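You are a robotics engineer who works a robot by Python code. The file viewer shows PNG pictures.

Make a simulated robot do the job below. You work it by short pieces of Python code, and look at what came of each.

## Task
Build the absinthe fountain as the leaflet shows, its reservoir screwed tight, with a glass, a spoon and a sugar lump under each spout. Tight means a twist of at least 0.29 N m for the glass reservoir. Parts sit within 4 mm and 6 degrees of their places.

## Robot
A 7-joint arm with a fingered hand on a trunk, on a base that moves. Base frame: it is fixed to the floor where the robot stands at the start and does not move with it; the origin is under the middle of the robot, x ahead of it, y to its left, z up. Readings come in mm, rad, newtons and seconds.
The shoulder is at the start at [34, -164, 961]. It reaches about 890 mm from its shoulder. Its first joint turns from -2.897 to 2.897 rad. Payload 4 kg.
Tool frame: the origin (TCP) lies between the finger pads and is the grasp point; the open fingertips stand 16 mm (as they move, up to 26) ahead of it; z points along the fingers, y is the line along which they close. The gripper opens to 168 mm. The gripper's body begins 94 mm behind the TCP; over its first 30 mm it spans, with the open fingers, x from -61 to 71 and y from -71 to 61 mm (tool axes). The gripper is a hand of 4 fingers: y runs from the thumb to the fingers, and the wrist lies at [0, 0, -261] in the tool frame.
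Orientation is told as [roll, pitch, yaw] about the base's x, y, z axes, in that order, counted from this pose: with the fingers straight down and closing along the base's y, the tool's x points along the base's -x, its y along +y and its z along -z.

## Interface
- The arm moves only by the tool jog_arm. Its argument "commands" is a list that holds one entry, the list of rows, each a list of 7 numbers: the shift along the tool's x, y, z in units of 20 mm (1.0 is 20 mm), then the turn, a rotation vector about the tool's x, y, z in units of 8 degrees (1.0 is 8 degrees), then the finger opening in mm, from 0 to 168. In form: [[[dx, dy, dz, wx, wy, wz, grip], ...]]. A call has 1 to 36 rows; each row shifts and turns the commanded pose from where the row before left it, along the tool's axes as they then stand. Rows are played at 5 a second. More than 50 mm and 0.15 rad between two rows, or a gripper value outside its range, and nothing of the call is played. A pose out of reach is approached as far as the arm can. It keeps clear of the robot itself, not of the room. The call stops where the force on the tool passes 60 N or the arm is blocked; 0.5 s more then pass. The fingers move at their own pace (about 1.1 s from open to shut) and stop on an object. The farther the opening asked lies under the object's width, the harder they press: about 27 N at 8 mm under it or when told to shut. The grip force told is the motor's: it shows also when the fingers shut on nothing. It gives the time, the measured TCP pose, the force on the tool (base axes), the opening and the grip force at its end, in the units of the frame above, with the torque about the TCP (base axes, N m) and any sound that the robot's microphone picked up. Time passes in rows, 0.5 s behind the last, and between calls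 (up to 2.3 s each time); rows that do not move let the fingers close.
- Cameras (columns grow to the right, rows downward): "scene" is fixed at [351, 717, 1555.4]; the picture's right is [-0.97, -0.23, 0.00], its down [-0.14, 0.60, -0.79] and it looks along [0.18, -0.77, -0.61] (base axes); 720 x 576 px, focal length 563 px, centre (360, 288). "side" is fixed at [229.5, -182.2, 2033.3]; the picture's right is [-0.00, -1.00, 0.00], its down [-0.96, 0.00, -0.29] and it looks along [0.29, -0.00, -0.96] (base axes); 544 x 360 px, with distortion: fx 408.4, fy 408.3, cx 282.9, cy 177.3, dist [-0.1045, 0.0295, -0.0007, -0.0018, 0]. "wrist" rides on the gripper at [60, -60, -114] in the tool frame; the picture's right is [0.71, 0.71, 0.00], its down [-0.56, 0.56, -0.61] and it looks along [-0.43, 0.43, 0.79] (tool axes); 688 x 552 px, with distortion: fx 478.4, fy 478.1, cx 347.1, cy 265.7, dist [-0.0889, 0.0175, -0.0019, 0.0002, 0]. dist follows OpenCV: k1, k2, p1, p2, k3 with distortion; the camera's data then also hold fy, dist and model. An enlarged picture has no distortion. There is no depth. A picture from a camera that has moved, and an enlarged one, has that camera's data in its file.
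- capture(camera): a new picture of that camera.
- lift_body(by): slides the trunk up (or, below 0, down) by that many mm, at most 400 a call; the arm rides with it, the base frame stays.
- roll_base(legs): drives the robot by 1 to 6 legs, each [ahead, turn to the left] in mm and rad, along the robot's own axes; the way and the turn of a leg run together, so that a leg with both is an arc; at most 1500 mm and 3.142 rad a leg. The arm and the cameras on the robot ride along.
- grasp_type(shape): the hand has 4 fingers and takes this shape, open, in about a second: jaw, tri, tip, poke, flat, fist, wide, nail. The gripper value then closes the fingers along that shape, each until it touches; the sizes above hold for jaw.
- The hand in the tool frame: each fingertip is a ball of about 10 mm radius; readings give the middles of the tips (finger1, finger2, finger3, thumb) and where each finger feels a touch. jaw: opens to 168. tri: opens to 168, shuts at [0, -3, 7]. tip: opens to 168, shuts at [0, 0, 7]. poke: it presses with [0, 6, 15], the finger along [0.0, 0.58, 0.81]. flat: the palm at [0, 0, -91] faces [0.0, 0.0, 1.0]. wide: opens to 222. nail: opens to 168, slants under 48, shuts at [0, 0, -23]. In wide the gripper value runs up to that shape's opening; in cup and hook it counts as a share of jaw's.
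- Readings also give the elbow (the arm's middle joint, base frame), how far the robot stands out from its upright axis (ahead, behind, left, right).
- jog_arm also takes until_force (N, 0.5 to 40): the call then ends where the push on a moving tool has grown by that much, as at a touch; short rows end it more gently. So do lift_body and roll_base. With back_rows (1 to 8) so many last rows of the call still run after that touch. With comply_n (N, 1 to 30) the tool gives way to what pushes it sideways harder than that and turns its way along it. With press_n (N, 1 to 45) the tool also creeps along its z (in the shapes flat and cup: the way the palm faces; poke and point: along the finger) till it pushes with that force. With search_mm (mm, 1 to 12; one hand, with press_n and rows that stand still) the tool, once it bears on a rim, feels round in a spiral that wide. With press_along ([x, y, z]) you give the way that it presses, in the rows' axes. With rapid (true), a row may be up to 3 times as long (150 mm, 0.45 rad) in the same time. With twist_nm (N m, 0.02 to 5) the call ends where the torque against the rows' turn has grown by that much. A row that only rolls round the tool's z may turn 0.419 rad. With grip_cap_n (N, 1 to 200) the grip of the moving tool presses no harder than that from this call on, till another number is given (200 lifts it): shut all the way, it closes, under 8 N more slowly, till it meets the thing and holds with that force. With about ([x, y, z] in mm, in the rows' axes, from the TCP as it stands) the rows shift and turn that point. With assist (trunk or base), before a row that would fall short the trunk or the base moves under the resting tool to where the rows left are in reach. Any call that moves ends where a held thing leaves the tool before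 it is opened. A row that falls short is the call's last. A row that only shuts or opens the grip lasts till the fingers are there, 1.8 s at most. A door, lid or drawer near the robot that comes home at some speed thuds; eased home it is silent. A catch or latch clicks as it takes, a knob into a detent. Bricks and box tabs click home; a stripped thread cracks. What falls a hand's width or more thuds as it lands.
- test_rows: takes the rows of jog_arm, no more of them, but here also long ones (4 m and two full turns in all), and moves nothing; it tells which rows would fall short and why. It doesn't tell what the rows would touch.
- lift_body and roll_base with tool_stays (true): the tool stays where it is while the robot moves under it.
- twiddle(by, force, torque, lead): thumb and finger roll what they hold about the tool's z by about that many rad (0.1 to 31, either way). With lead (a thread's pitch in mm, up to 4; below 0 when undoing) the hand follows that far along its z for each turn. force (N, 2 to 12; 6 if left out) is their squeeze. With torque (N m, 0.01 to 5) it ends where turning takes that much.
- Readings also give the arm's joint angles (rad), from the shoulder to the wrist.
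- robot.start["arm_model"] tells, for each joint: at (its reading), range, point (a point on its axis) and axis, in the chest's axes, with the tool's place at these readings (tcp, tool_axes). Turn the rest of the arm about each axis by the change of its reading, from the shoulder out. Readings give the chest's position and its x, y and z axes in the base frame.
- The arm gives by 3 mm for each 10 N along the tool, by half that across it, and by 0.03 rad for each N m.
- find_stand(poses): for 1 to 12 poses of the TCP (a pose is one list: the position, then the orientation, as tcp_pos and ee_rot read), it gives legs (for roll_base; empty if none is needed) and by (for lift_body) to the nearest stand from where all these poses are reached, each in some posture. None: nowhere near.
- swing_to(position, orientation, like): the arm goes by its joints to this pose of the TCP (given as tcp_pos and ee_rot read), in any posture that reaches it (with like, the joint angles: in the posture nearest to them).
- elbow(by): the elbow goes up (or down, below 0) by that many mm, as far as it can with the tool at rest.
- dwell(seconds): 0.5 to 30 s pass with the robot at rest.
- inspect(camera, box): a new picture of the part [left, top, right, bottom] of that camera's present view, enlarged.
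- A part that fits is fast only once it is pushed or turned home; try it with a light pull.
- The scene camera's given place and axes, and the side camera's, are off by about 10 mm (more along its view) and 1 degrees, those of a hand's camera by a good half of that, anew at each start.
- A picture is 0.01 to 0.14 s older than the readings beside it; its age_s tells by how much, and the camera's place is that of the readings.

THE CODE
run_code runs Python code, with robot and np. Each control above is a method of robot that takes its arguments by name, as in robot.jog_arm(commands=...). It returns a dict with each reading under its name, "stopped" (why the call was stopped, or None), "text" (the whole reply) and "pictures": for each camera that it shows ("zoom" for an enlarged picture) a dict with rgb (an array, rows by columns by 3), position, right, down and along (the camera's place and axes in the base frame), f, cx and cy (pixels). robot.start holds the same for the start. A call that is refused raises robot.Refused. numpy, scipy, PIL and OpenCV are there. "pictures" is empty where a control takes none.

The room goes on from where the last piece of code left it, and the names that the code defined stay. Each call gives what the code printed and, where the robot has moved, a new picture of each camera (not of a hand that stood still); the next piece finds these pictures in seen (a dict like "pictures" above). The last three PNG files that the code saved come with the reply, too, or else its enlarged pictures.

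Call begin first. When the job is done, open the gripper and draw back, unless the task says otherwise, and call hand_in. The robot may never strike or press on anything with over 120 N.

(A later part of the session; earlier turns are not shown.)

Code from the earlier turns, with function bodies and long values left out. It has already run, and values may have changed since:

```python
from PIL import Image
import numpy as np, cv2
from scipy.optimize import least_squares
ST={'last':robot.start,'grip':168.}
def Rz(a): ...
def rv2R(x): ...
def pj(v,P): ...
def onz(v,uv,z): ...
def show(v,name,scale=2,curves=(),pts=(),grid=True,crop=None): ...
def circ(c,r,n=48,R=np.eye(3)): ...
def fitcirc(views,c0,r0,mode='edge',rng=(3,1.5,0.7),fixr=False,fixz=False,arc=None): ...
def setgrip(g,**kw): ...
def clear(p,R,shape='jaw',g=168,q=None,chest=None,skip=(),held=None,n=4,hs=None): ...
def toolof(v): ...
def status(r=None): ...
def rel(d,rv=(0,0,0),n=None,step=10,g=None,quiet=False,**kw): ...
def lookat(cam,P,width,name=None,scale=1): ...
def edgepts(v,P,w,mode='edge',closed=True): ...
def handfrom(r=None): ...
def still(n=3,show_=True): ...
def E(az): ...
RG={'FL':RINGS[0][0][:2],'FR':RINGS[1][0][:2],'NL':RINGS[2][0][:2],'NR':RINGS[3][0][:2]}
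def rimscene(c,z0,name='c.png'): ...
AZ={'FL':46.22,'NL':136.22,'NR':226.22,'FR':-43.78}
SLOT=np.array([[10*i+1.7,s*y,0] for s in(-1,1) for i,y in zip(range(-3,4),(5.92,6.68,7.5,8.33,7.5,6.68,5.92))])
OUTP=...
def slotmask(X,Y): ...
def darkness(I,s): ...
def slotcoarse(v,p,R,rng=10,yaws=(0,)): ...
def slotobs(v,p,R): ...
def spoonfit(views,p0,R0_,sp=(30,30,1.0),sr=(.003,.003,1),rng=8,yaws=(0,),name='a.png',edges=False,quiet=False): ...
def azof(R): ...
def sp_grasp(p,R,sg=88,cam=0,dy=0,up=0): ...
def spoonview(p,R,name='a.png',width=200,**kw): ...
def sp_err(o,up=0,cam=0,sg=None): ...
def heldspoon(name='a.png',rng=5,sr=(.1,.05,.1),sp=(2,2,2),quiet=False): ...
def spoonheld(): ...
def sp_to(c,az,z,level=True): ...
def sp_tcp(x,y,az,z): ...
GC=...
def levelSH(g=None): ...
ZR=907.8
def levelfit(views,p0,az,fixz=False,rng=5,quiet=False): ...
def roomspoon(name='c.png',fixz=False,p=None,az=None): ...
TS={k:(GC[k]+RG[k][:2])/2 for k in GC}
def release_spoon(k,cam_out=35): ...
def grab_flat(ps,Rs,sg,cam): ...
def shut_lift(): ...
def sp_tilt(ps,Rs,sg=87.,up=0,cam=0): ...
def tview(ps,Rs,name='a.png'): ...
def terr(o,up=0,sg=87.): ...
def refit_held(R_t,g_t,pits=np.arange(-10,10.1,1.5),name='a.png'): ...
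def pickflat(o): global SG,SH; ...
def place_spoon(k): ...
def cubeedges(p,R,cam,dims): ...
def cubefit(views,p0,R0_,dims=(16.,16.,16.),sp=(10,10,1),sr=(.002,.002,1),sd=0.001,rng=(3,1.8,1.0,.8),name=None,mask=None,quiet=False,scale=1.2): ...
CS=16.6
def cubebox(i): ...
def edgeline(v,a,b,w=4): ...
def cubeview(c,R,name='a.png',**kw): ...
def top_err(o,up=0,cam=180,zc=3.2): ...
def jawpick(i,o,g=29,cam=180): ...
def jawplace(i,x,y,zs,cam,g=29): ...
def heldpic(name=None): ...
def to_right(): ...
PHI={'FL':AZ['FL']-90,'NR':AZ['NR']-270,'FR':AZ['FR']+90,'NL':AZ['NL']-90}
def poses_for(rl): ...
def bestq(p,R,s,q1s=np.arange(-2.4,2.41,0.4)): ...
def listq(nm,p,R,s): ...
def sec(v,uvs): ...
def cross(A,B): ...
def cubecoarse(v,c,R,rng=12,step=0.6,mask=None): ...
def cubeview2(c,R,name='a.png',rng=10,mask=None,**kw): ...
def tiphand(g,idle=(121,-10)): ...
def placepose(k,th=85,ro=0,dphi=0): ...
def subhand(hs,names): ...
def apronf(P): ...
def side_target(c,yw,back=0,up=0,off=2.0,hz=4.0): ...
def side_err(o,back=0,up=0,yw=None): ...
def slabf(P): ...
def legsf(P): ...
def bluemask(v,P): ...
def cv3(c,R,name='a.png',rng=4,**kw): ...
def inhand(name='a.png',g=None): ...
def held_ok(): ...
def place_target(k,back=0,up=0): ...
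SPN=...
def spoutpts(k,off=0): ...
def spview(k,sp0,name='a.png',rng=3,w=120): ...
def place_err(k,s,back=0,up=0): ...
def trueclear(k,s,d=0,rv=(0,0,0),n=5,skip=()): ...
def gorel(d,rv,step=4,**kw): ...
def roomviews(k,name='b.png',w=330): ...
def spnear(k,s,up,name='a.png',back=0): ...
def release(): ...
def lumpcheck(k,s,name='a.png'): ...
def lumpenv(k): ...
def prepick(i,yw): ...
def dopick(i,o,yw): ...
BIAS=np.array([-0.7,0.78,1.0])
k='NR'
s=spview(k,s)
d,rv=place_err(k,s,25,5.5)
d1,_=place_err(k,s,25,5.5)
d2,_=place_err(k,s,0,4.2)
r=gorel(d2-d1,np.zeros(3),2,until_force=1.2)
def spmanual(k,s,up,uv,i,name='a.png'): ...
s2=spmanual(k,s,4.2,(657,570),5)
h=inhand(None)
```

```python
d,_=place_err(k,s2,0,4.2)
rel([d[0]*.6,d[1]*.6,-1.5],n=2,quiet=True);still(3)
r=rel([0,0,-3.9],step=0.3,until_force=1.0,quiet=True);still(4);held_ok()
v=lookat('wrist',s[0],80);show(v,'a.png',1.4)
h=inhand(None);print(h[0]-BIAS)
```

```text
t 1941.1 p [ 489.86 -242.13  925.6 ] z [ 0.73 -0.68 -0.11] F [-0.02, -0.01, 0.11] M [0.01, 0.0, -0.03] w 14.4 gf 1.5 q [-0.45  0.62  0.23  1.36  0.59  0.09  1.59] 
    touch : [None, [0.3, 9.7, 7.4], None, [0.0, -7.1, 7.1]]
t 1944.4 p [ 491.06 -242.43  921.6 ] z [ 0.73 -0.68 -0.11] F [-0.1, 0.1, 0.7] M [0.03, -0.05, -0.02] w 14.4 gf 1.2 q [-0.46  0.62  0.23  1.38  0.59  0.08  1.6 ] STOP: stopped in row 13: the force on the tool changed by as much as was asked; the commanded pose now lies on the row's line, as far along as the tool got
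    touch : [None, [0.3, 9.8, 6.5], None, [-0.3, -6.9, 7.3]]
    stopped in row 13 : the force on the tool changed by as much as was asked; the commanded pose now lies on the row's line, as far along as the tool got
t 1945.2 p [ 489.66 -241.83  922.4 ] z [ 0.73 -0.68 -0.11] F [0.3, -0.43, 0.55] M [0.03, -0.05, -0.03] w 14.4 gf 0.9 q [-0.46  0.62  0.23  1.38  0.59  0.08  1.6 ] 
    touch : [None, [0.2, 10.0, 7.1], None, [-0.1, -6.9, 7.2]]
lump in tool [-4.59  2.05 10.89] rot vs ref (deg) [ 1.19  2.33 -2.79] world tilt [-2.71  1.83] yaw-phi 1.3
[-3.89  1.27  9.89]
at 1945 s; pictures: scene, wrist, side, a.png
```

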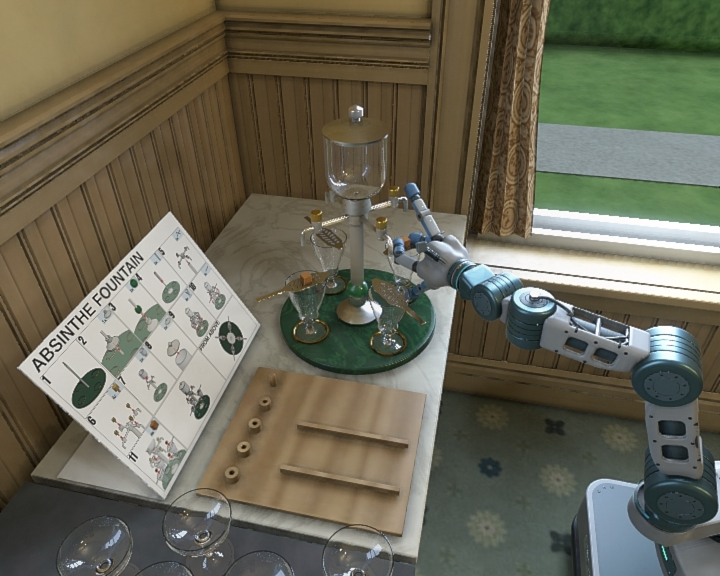

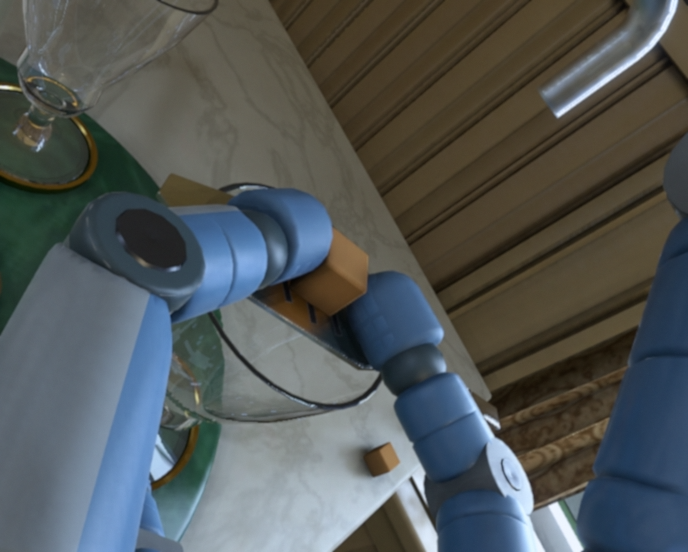

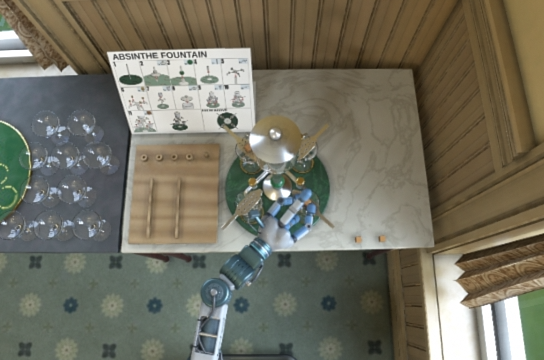

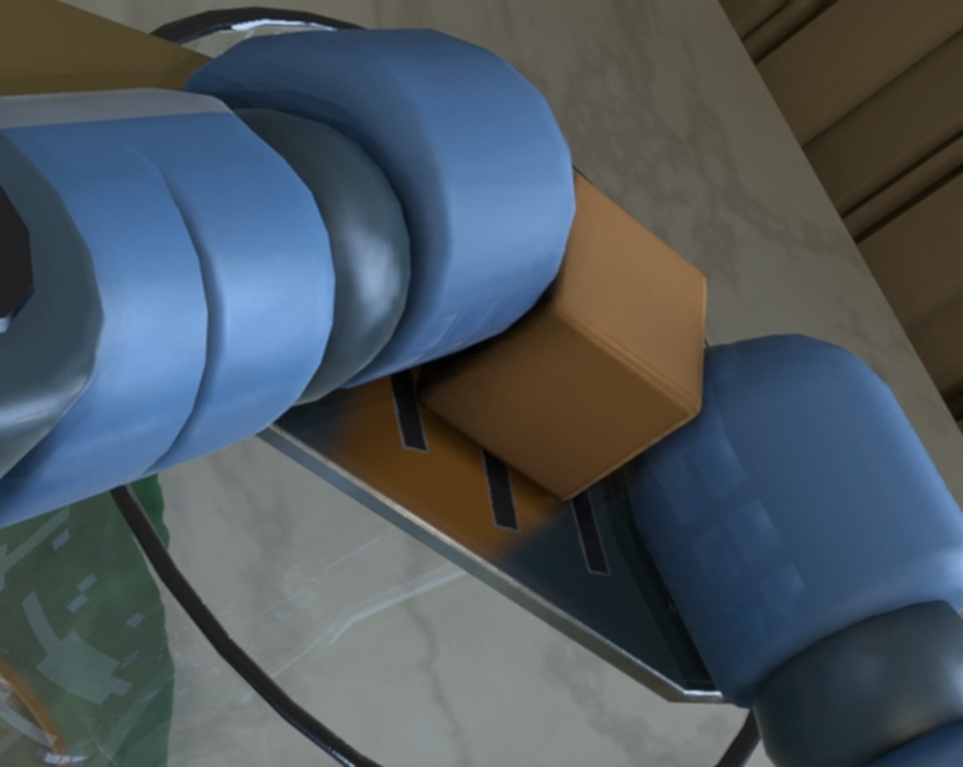

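```python
release()
v=lookat('wrist',s[0],80);show(v,'c.png',1.0)
e=E(PHI[k])
r=gorel(-e*30+[0,0,2],np.zeros(3),3,until_force=1.5);assert not r['stopped']
r=gorel(-e*70+[0,0,10],np.zeros(3),7,until_force=2);status()
lumpenv(k);lumpcheck(k,s)
print(roomspoon('b.png',p=SPN[k][0],az=SPN[k][1]))
```

```text
t 1948.0 p [ 489.76 -241.73  922.3 ] z [ 0.73 -0.68 -0.11] F [0.11, -0.08, -0.08] M [-0.02, -0.03, 0.01] w 21.9 gf 0.0 q [-0.46  0.62  0.23  1.38  0.59  0.08  1.6 ] 
[[123.8, -0.1, -12.7], [0.0, 20.6, 7.5], [-124.0, 0.7, -11.9], [0.1, -21.9, 6.6]]
t 1950.0 p [ 490.26 -242.23  926.9 ] z [ 0.73 -0.68 -0.11] F [0.17, -0.16, -0.17] M [0.01, 0.01, -0.04] w 26.3 gf 0.1 q [-0.45  0.62  0.23  1.37  0.59  0.09  1.59] 
t 1956.9 p [ 418.39 -173.61  937.  ] z [ 0.73 -0.68 -0.11] F [0.31, 0.26, 0.31] M [-0.02, 0.01, 0.0] w 26.3 gf 0.1 q [-0.64  0.67 -0.    1.61  0.73  0.08  1.61] 
NR slots 6 res 0.06 lump in spoon frame [0.89 1.44 8.3 ] yaw diff 0.9 spoon az -132.9 [ 494.59 -249.03  907.7 ]
    scene at z0 [ 494.96 -250.06 -132.94] n 9 ncc 0.45
    side at z0 [ 494.85 -249.91 -132.84] n 12 ncc 0.76
level fit [ 494.83 -249.89  909.62  227.15]
[ 494.83 -249.89  909.62  227.15]
at 1957 s; pictures: scene, wrist, side, c.png, a.png, b.png
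```

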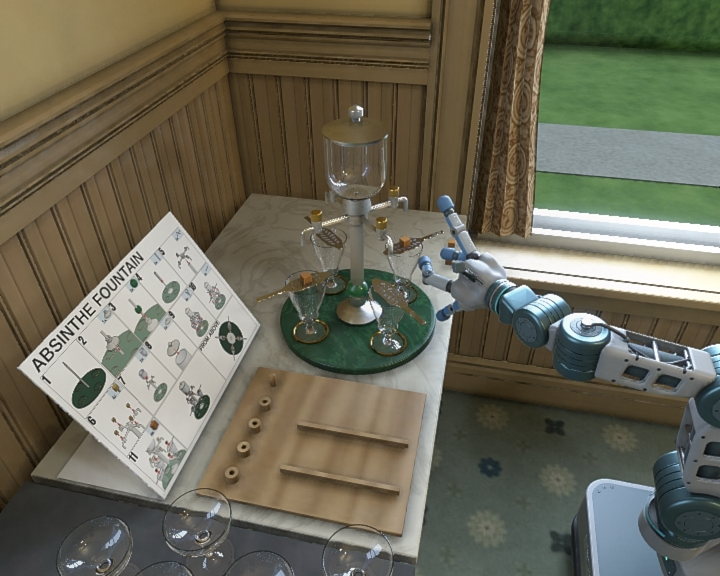

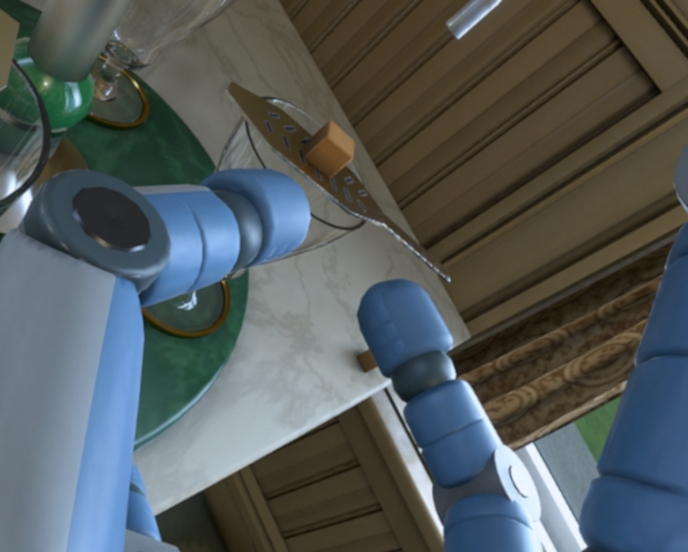

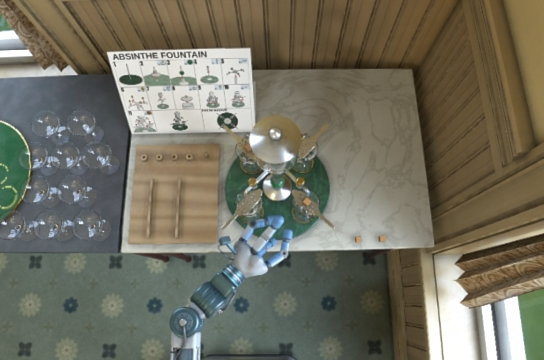

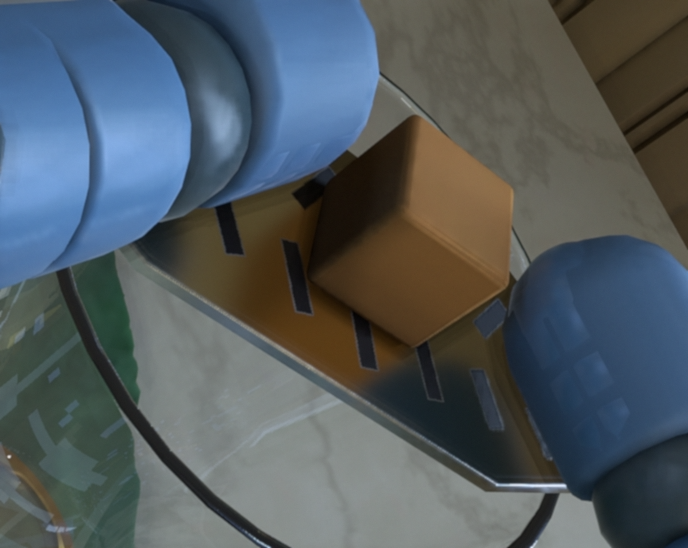

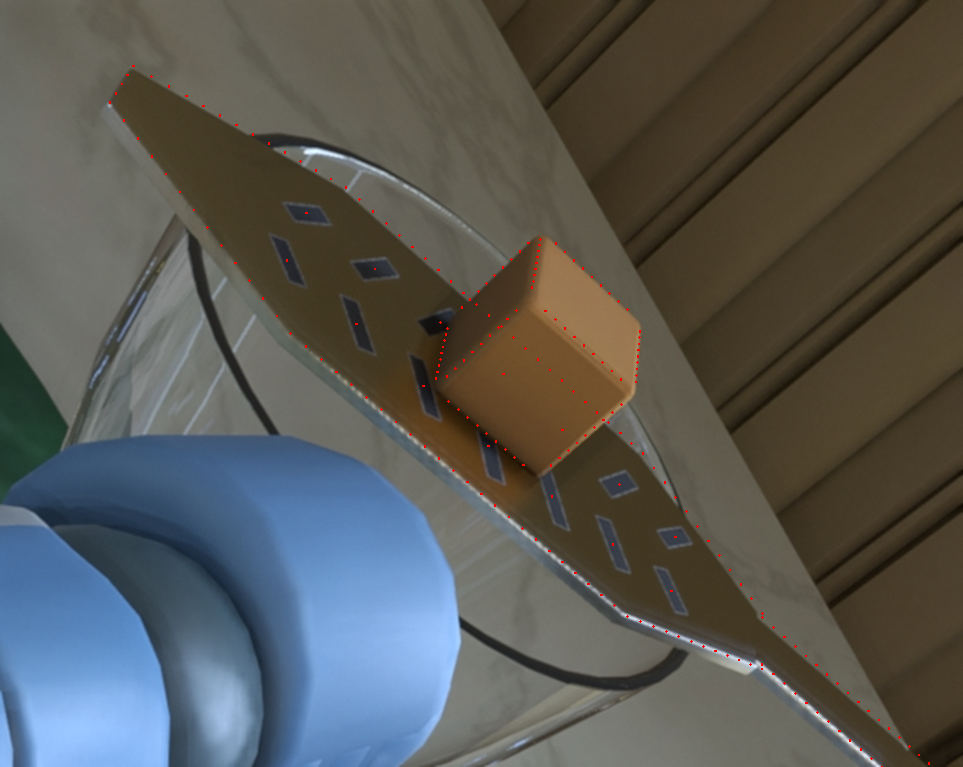

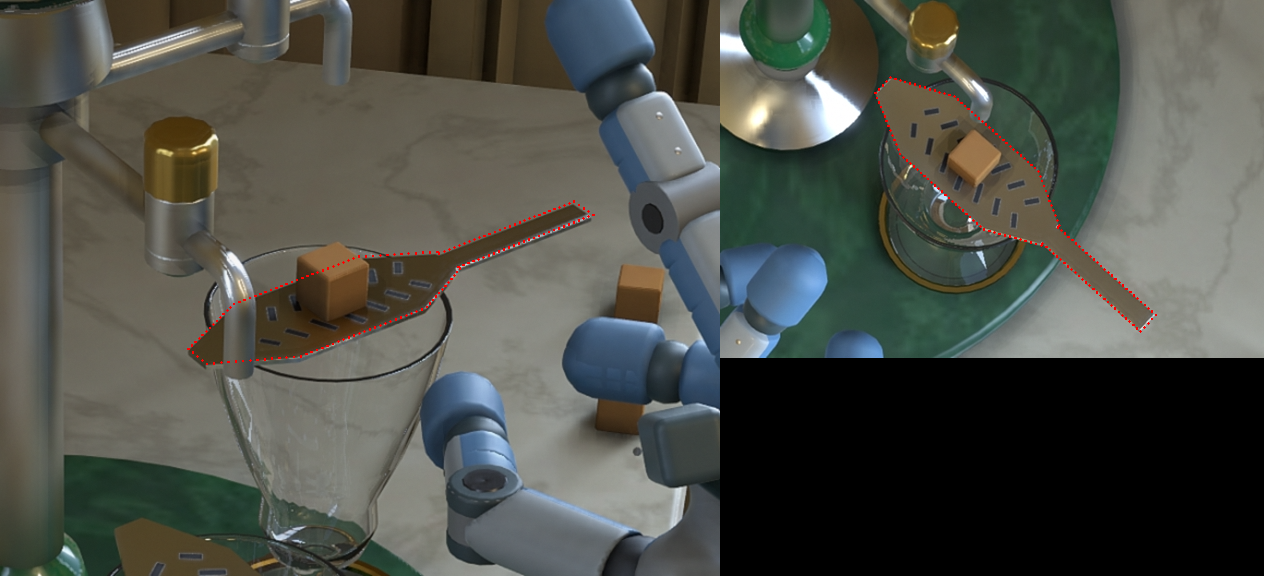

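```python
print(RG,GC)
def roomlump(k,c0=None,name='a.png'):
    c0=np.r_[TS[k][:2],917.8] if c0 is None else c0
    V=[lookat(c,c0,60) for c in ('scene','side')];R=Rz(SPN[k][1]);out=[]
    for v in V:
        c1=cubecoarse(v,c0,R,4,0.5);c1=onz(v,pj(v,c1[None])[0],917.8)
        c,Rc=cubefit([v],c1,R,sp=(3,3,.01),sr=(.002,.002,.05),rng=(2.5,1.8,1.4),quiet=True);out.append((c,Rc))
        print(k,c,'off',(c[:2]-TS[k][:2]),'yaw %.1f'%((azof(Rc)-AZ[k]+45)%90-45))
    ims=[show(v,None,1.0,[c+(P*8.1)@Rc.T for P,ax,_ in cubeedges(c,Rc,v['p'],np.full(3,CS))]) for v,(c,Rc) in zip(V,out)]
    im=Image.new('RGB',(ims[0].width+ims[1].width,ims[0].height));im.paste(ims[0],(0,0));im.paste(ims[1],(ims[0].width,0));im.save(name)
roomlump('NR');roomlump('FL',name='b.png')
```

```text
{'FL': array([655.81, -83.9 ]), 'FR': array([ 659.35, -246.15]), 'NL': array([493.71, -87.26]), 'NR': array([ 497.25, -249.42])} {'FL': array([657.4 , -83.35]), 'FR': array([ 659.75, -246.2 ]), 'NL': array([495.3, -87. ]), 'NR': array([ 495.95, -249.6 ])}
NR [ 495.02 -251.61  917.8 ] off [-1.58 -2.1 ] yaw 1.3
NR [ 494.71 -251.2   917.8 ] off [-1.89 -1.69] yaw -1.2
FL [656.7  -83.41 917.8 ] off [0.1  0.22] yaw 1.8
FL [656.2  -83.16 917.8 ] off [-0.4   0.47] yaw -0.3
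at 1957 s; pictures: a.png, b.png
```

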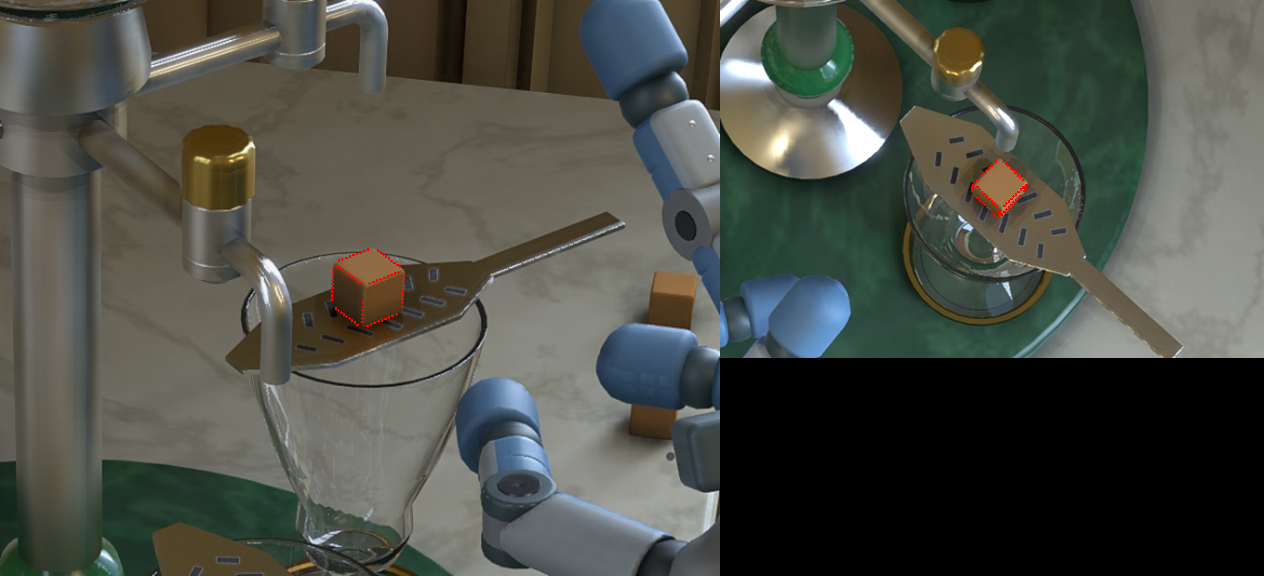

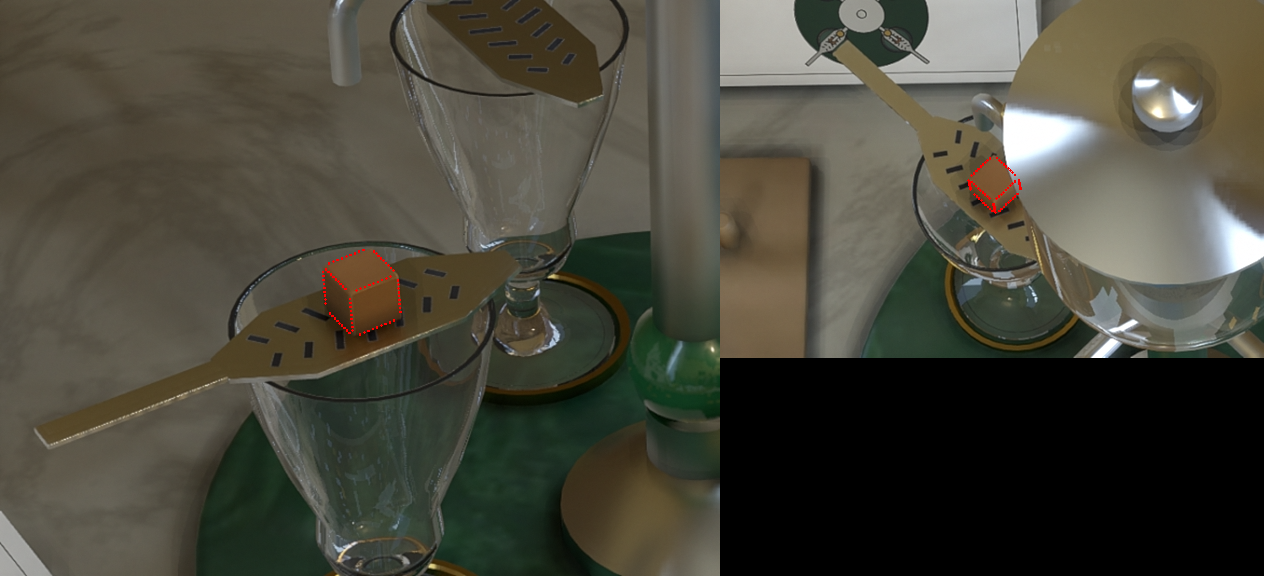

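```python
rimscene(GC['NR'],ZR,'c.png')
vs=lookat('side',[*GC['NR'],ZR-20],130);f=fitcirc([vs],[*GC['NR'],ZR],38.85,'dark',rng=(3,2,1),fixr=True,fixz=True);print('side rim',f[0][:2]-GC['NR'],f[2]);show(vs,'b.png',1.5,[circ(f[0],38.85,60)])
TH,RO=83.5,-43
YW=PHI[k]+1.2
o=cv3(np.array([495.0,-250.7,916.0]),Rz(YW),'a.png',rng=4,sp=(3,3,2))
off=np.array([494.9,-251.4,917.8])-o[0]
for b,u in ((40,4),(18,2),(0,0.6)):
    d,rv=side_err(o,b+.7,u,YW);print(b,clear(o[2]+off+d,rv2R(rv)@o[3],hs=handfrom(),n=6,skip=('lumpNR',)))
```

```text
rim (at ring distance) [ 495.89 -249.61  907.55] lateral [-0.06 -0.01] | at z0 [-0.12  0.37] e 0.13
side rim [-0.24 -0.1 ] 0.19104651765618907
cube [ 495.12 -250.88  915.86] yaw -41.8 tilt [-0.02 -0.16] dims [16.6 16.6 16.6] e 0.11 n 74
40 [(9.8, 'gNR', 'f2t'), (16.8, 'plate', 'f3t'), (18.2, 'spNR', 'f2t'), (23.3, 'gNL', 'thp'), (32.8, 'table', 'f3t'), (37.8, 'spNL', 'thp')]
18 [(3.1, 'spNR', 'f2t'), (4.7, 'gNR', 'f2t'), (14.8, 'plate', 'f3t'), (24.6, 'manifold', 'f1t'), (26.7, 'vkey2', 'f1t'), (27.2, 'gNL', 'thp')]
0 [(1.2, 'spNR', 'f2t'), (3.2, 'gNR', 'f2t'), (13.4, 'plate', 'f3t'), (13.5, 'manifold', 'f1t'), (18.6, 'vkey2', 'f1t'), (27.7, 'gNL', 'palm')]
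at 1957 s; pictures: c.png, b.png, a.png
```

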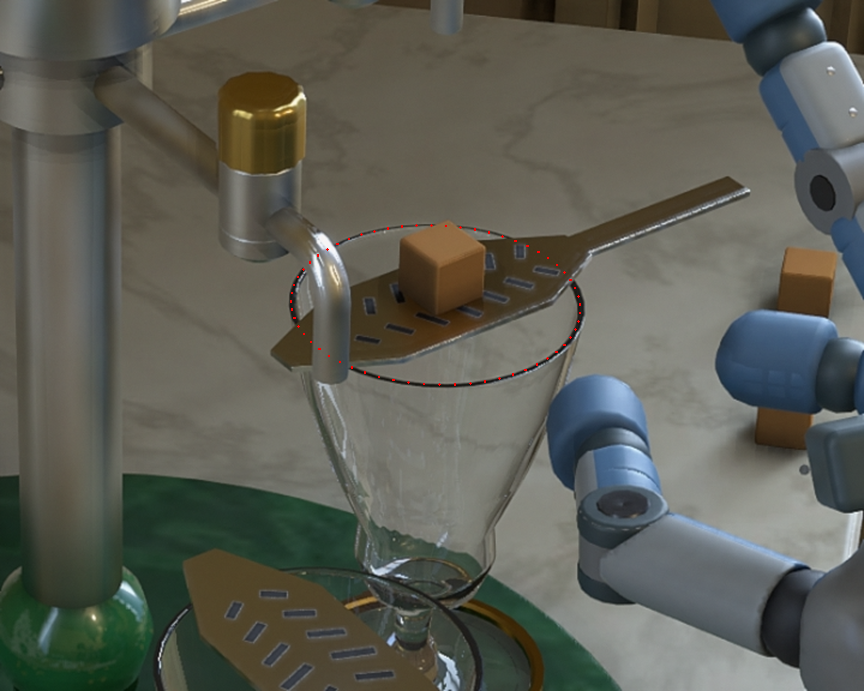

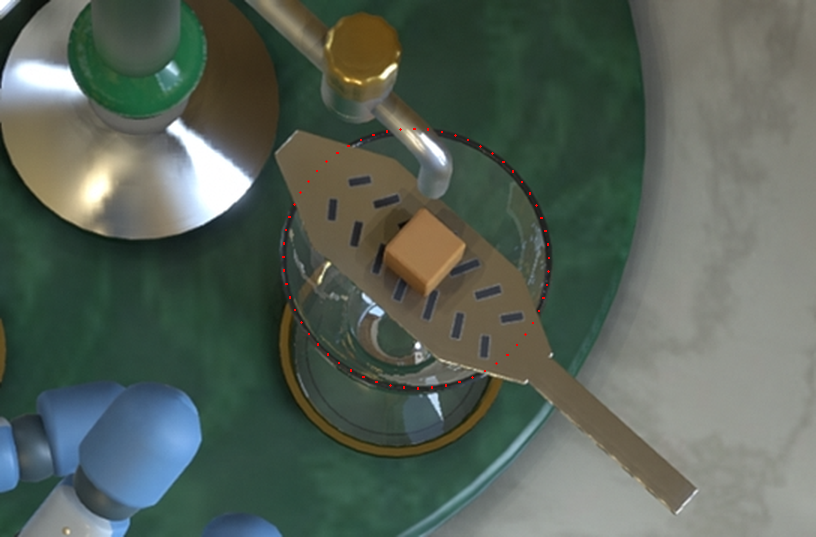

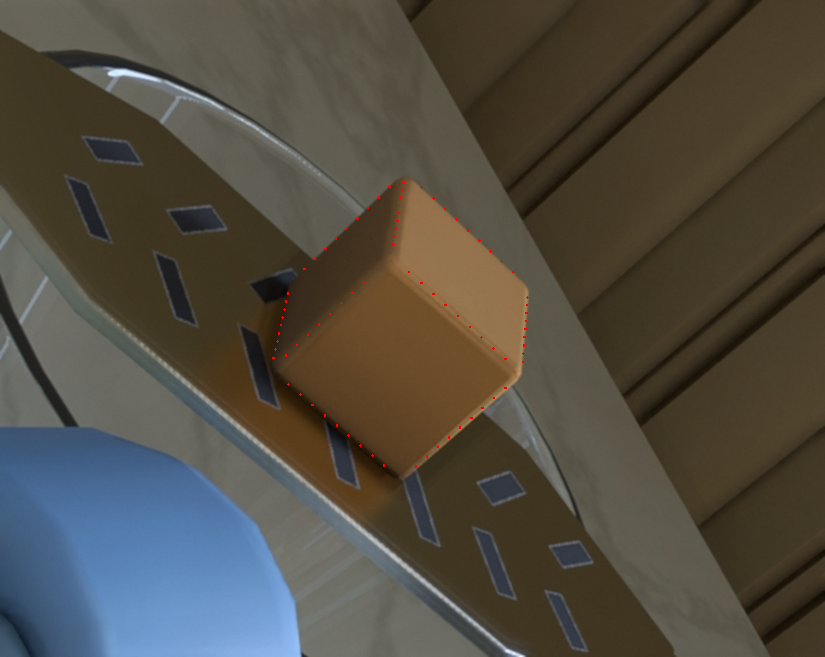

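```python
TH,RO=83.5,-44
d,rv=side_err(o,45,6,YW);r=gorel(d,rv,6,until_force=2)
o=cv3(o[0],Rz(YW),None);d,rv=side_err(o,20,4.5,YW);print(d,rv*1000);r=gorel(d,rv,3,until_force=1.5)
o=cv3(o[0],Rz(YW),None);d,rv=side_err(o,0.5,4,YW);print(d,rv*1000);r=gorel(d,rv*0,2,until_force=1.2);status()
o=cv3(o[0],Rz(YW),'a.png');print(side_err(o,0.5,0.8,YW),'in tool',o[3].T@(o[0]-o[2]))
```

```text
cube [ 495.22 -249.14  916.64] yaw -41.3 tilt [-0.06 -0.05] dims [16.6 16.6 16.6] e 0.04 n 56
[ 17.97 -14.97  -0.73] [-4.77  0.44  0.2 ]
cube [ 495.33 -251.3   916.26] yaw -41.6 tilt [-0.1  -0.08] dims [16.6 16.6 16.6] e 0.07 n 57
[ 14.81 -15.88  -1.04] [4.35 2.48 2.27]
t 1965.8 p [ 488.96 -245.04  925.2 ] z [ 0.73 -0.67 -0.11] F [0.27, 0.21, 0.1] M [0.01, -0.03, 0.01] w 26.3 gf 0.0 q [-0.44  0.61  0.22  1.39  0.58  0.08  1.61] 
cube [ 494.55 -250.39  916.46] yaw -42.5 tilt [-0.12  0.01] dims [16.6 16.6 16.6] e 0.10 n 72
(array([-0.49,  1.6 , -2.31]), array([0., 0., 0.])) in tool [-7.   -0.75  8.82]
at 1966 s; pictures: scene, wrist, side, a.png
```

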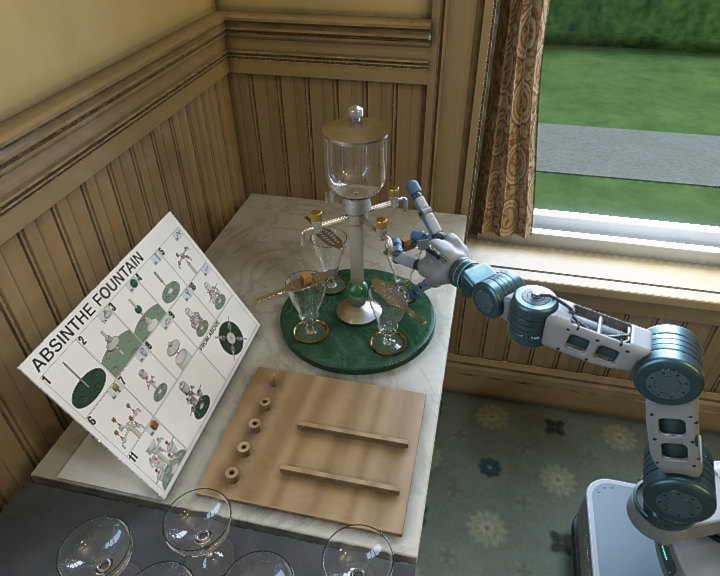

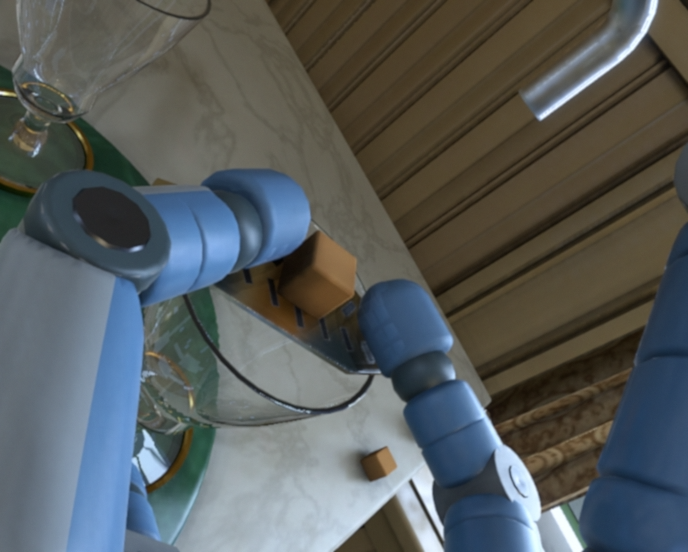

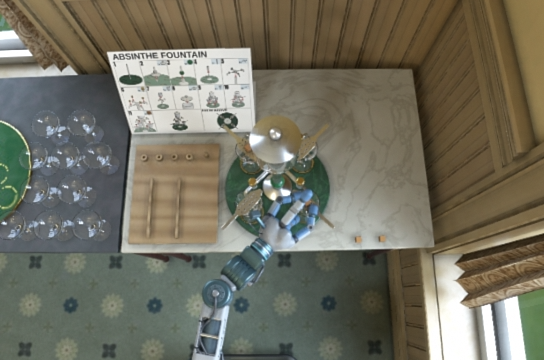

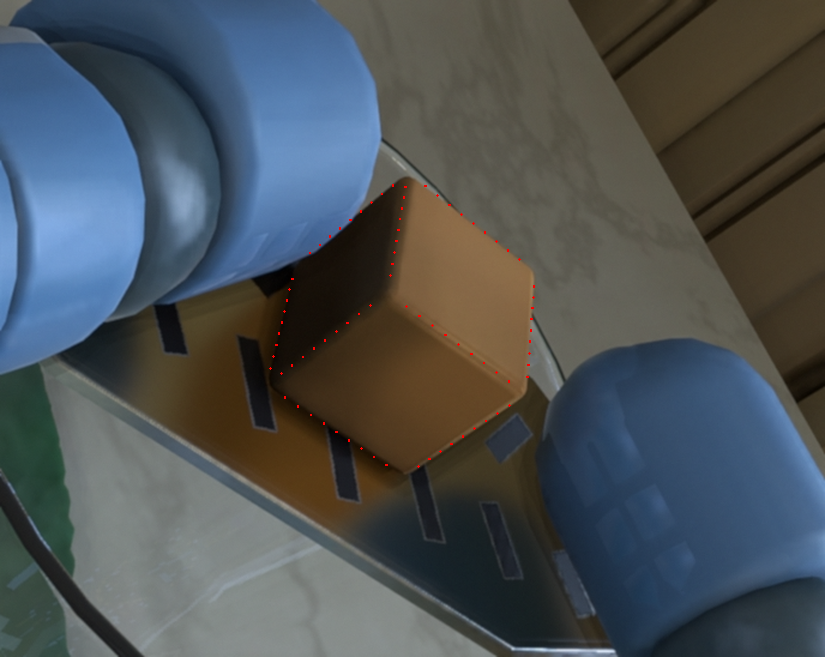

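```python
ein=E(SPN[k][1]+180)
rel(ein*0.4+[0,0,-2.6],step=0.6,until_force=1.0,quiet=True);still(3);assert not ST['last'].get('touch')
o=cv3(o[0],Rz(YW),'b.png');L=o[3].T@(o[0]-o[2]);print('in tool',L);ST['LH']=(L,o[3].T@o[1])
setgrip(0,grip_cap_n=1.2);still(6);print(ST['last']['fingertips']);held_ok()
h=inhand('a.png')
def spoonside(k,name='c.png'):
    x=roomspoon(name,p=SPN[k][0],az=SPN[k][1]);return x
vs0=lookat('side',SPN[k][0]+E(SPN[k][1])*40,200);show(vs0,'c.png',1.5,[np.array([494.85,-249.9,909.5])+OUTP@Rz(227.1).T])
```

```text
t 1967.9 p [ 490.86 -244.43  922.5 ] z [ 0.73 -0.67 -0.11] F [-0.02, 0.09, 0.19] M [0.02, 0.02, -0.02] w 26.3 gf 0.1 q [-0.44  0.61  0.22  1.4   0.58  0.07  1.61] 
cube [ 494.73 -250.13  917.59] yaw -42.5 tilt [-0.08 -0.02] dims [16.6 16.6 16.6] e 0.09 n 74
in tool [-4.6   0.34  8.14]
t 1970.6 p [ 490.86 -244.43  922.5 ] z [ 0.73 -0.67 -0.11] F [0.18, -0.26, 0.08] M [0.0, 0.0, -0.02] w 13.1 gf 1.1 q [-0.44  0.61  0.22  1.4   0.58  0.07  1.61] 
    touch : [None, [0.4, 8.6, 6.3], None, [0.4, -8.5, 6.7]]
[[119.3, 0.6, -9.4], [-0.2, 15.9, 6.3], [-119.4, 0.1, -8.9], [0.0, -16.4, 7.5]]
lump in tool [-5.61  0.24  9.59] rot vs ref (deg) [ 0.01  3.21 -0.21] world tilt [-2.29  2.31] yaw-phi 0.2
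at 1971 s; pictures: scene, wrist, side, b.png, a.png, c.png
```

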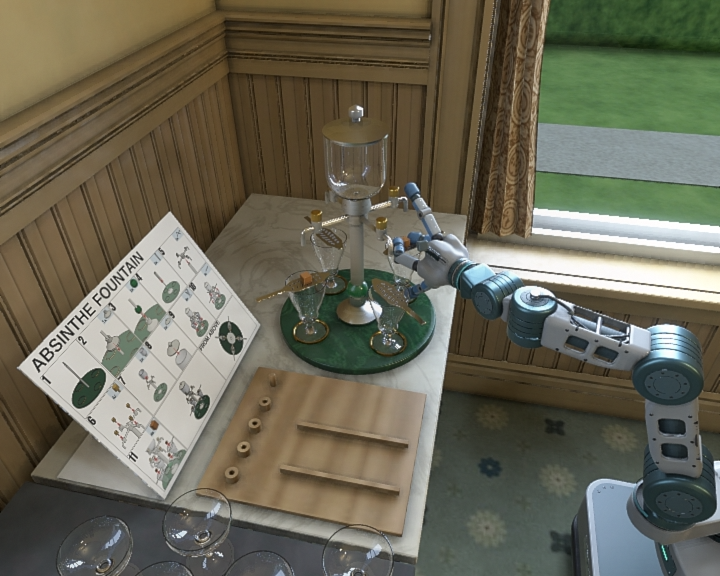

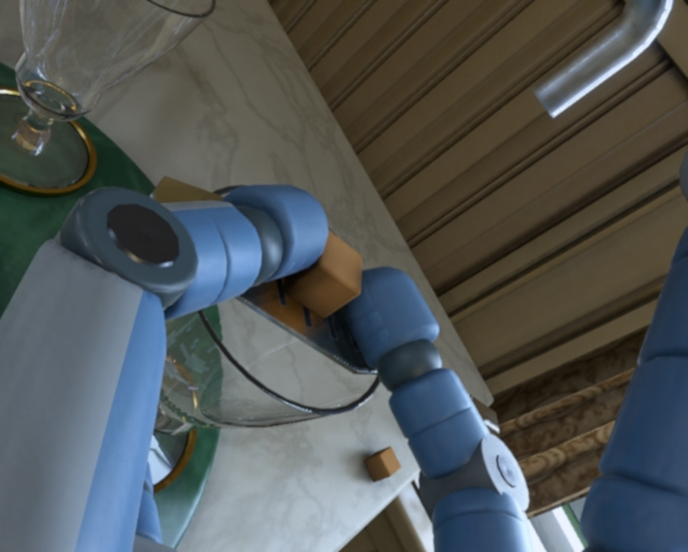

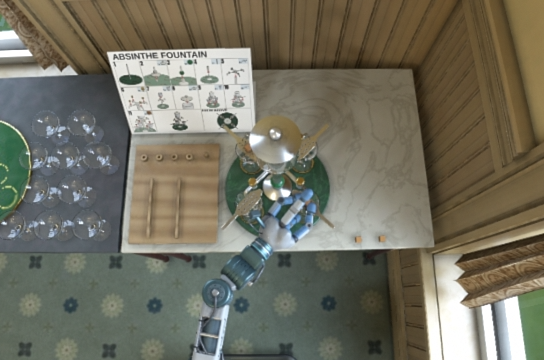

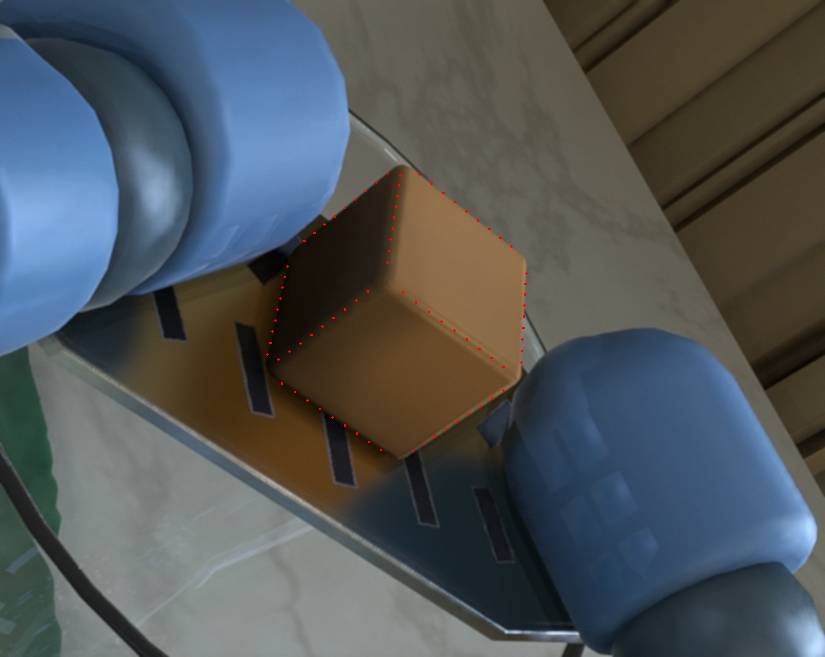

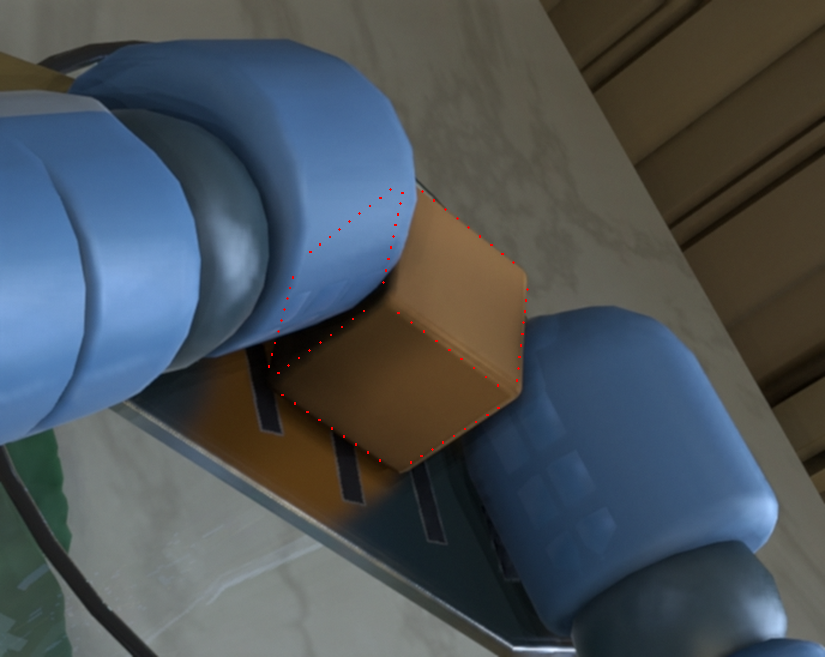

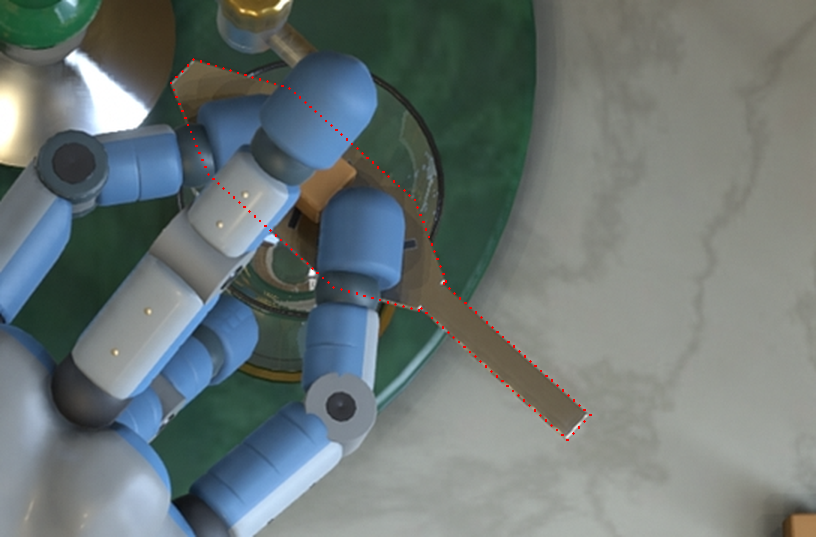

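```python
def spedge(k,p0,az,name='c.png'):
    v=lookat('side',SPN[k][0]+E(SPN[k][1])*40,200);x=np.array([p0[0],p0[1],az])
    segs=[np.c_[np.linspace(56,100,14),np.full(14,sg*4.0),np.zeros(14)] for sg in(1,-1)]
    L=OUTP[:,0].max();hw=abs(OUTP[OUTP[:,0]>80][:,1]).max()
    segs=[np.c_[np.linspace(58,L-4,14),np.full(14,sg*hw),np.zeros(14)] for sg in(1,-1)]+[np.c_[np.full(5,L),np.linspace(-2.5,2.5,5),np.zeros(5)],np.c_[np.full(5,-52),np.linspace(-3,3,5),np.zeros(5)]]
    segs+=[OUTP[(OUTP[:,0]<-41)&(OUTP[:,0]>-51)&(OUTP[:,1]*sg>0)] for sg in(1,-1)]
    T=lambda x,P:np.r_[x[:2],909.5]+P@Rz(x[2]).T
    for w in(2,1.5,1.2):
        ob=[(P,)+edgepts(v,T(x,P),w,'edge',False) for P in segs]
        f=lambda x:np.concatenate([(((pj(v,T(x,P))-uu)*nn).sum(1)/kk)[o] for P,o,uu,nn,kk in ob])
        x=least_squares(f,x,loss='cauchy',f_scale=.5).x
    if name: show(v,name,1.5,[T(x,OUTP)])
    print('spoon by edges',x);return x
x0=spedge(k,[494.85,-249.9],227.1,None)
rel([0,0,-0.7],n=3,quiet=True);still(4)
rel([1.7,0.4,0],n=7,quiet=True,until_force=1.5);still(4);held_ok()
x1=spedge(k,x0[:2],x0[2]);print('shift',x1-x0)
h=inhand('a.png')
rimscene(GC['NR'],ZR,'b.png')
```

```text
spoon by edges [ 495.16 -249.27  227.18]
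t 1972.2 p [ 489.36 -245.24  922.7 ] z [ 0.73 -0.68 -0.11] F [0.03, -0.23, 0.69] M [-0.01, -0.02, -0.02] w 13.1 gf 1.0 q [-0.44  0.61  0.22  1.4   0.58  0.07  1.61] 
    touch : [None, [0.4, 7.8, 7.2], None, [-0.2, -9.5, 7.1]]
t 1974.8 p [ 490.46 -243.93  922.4 ] z [ 0.73 -0.68 -0.11] F [0.06, -0.01, 0.19] M [0.03, 0.02, -0.03] w 13.2 gf 1.3 q [-0.44  0.61  0.22  1.39  0.58  0.07  1.61] 
    touch : [None, [-0.4, 8.3, 7.1], None, [-0.4, -8.3, 6.7]]
spoon by edges [ 496.85 -248.58  227.17]
shift [ 1.69  0.69 -0.01]
lump in tool [-5.43  0.26  9.61] rot vs ref (deg) [0.69 3.22 0.01] world tilt [-2.57  2.23] yaw-phi 0.9
rim (at ring distance) [ 495.83 -249.62  907.67] lateral [-0.12 -0.02] | at z0 [-0.15  0.17] e 0.12
at 1975 s; pictures: scene, wrist, side, c.png, a.png, b.png
```

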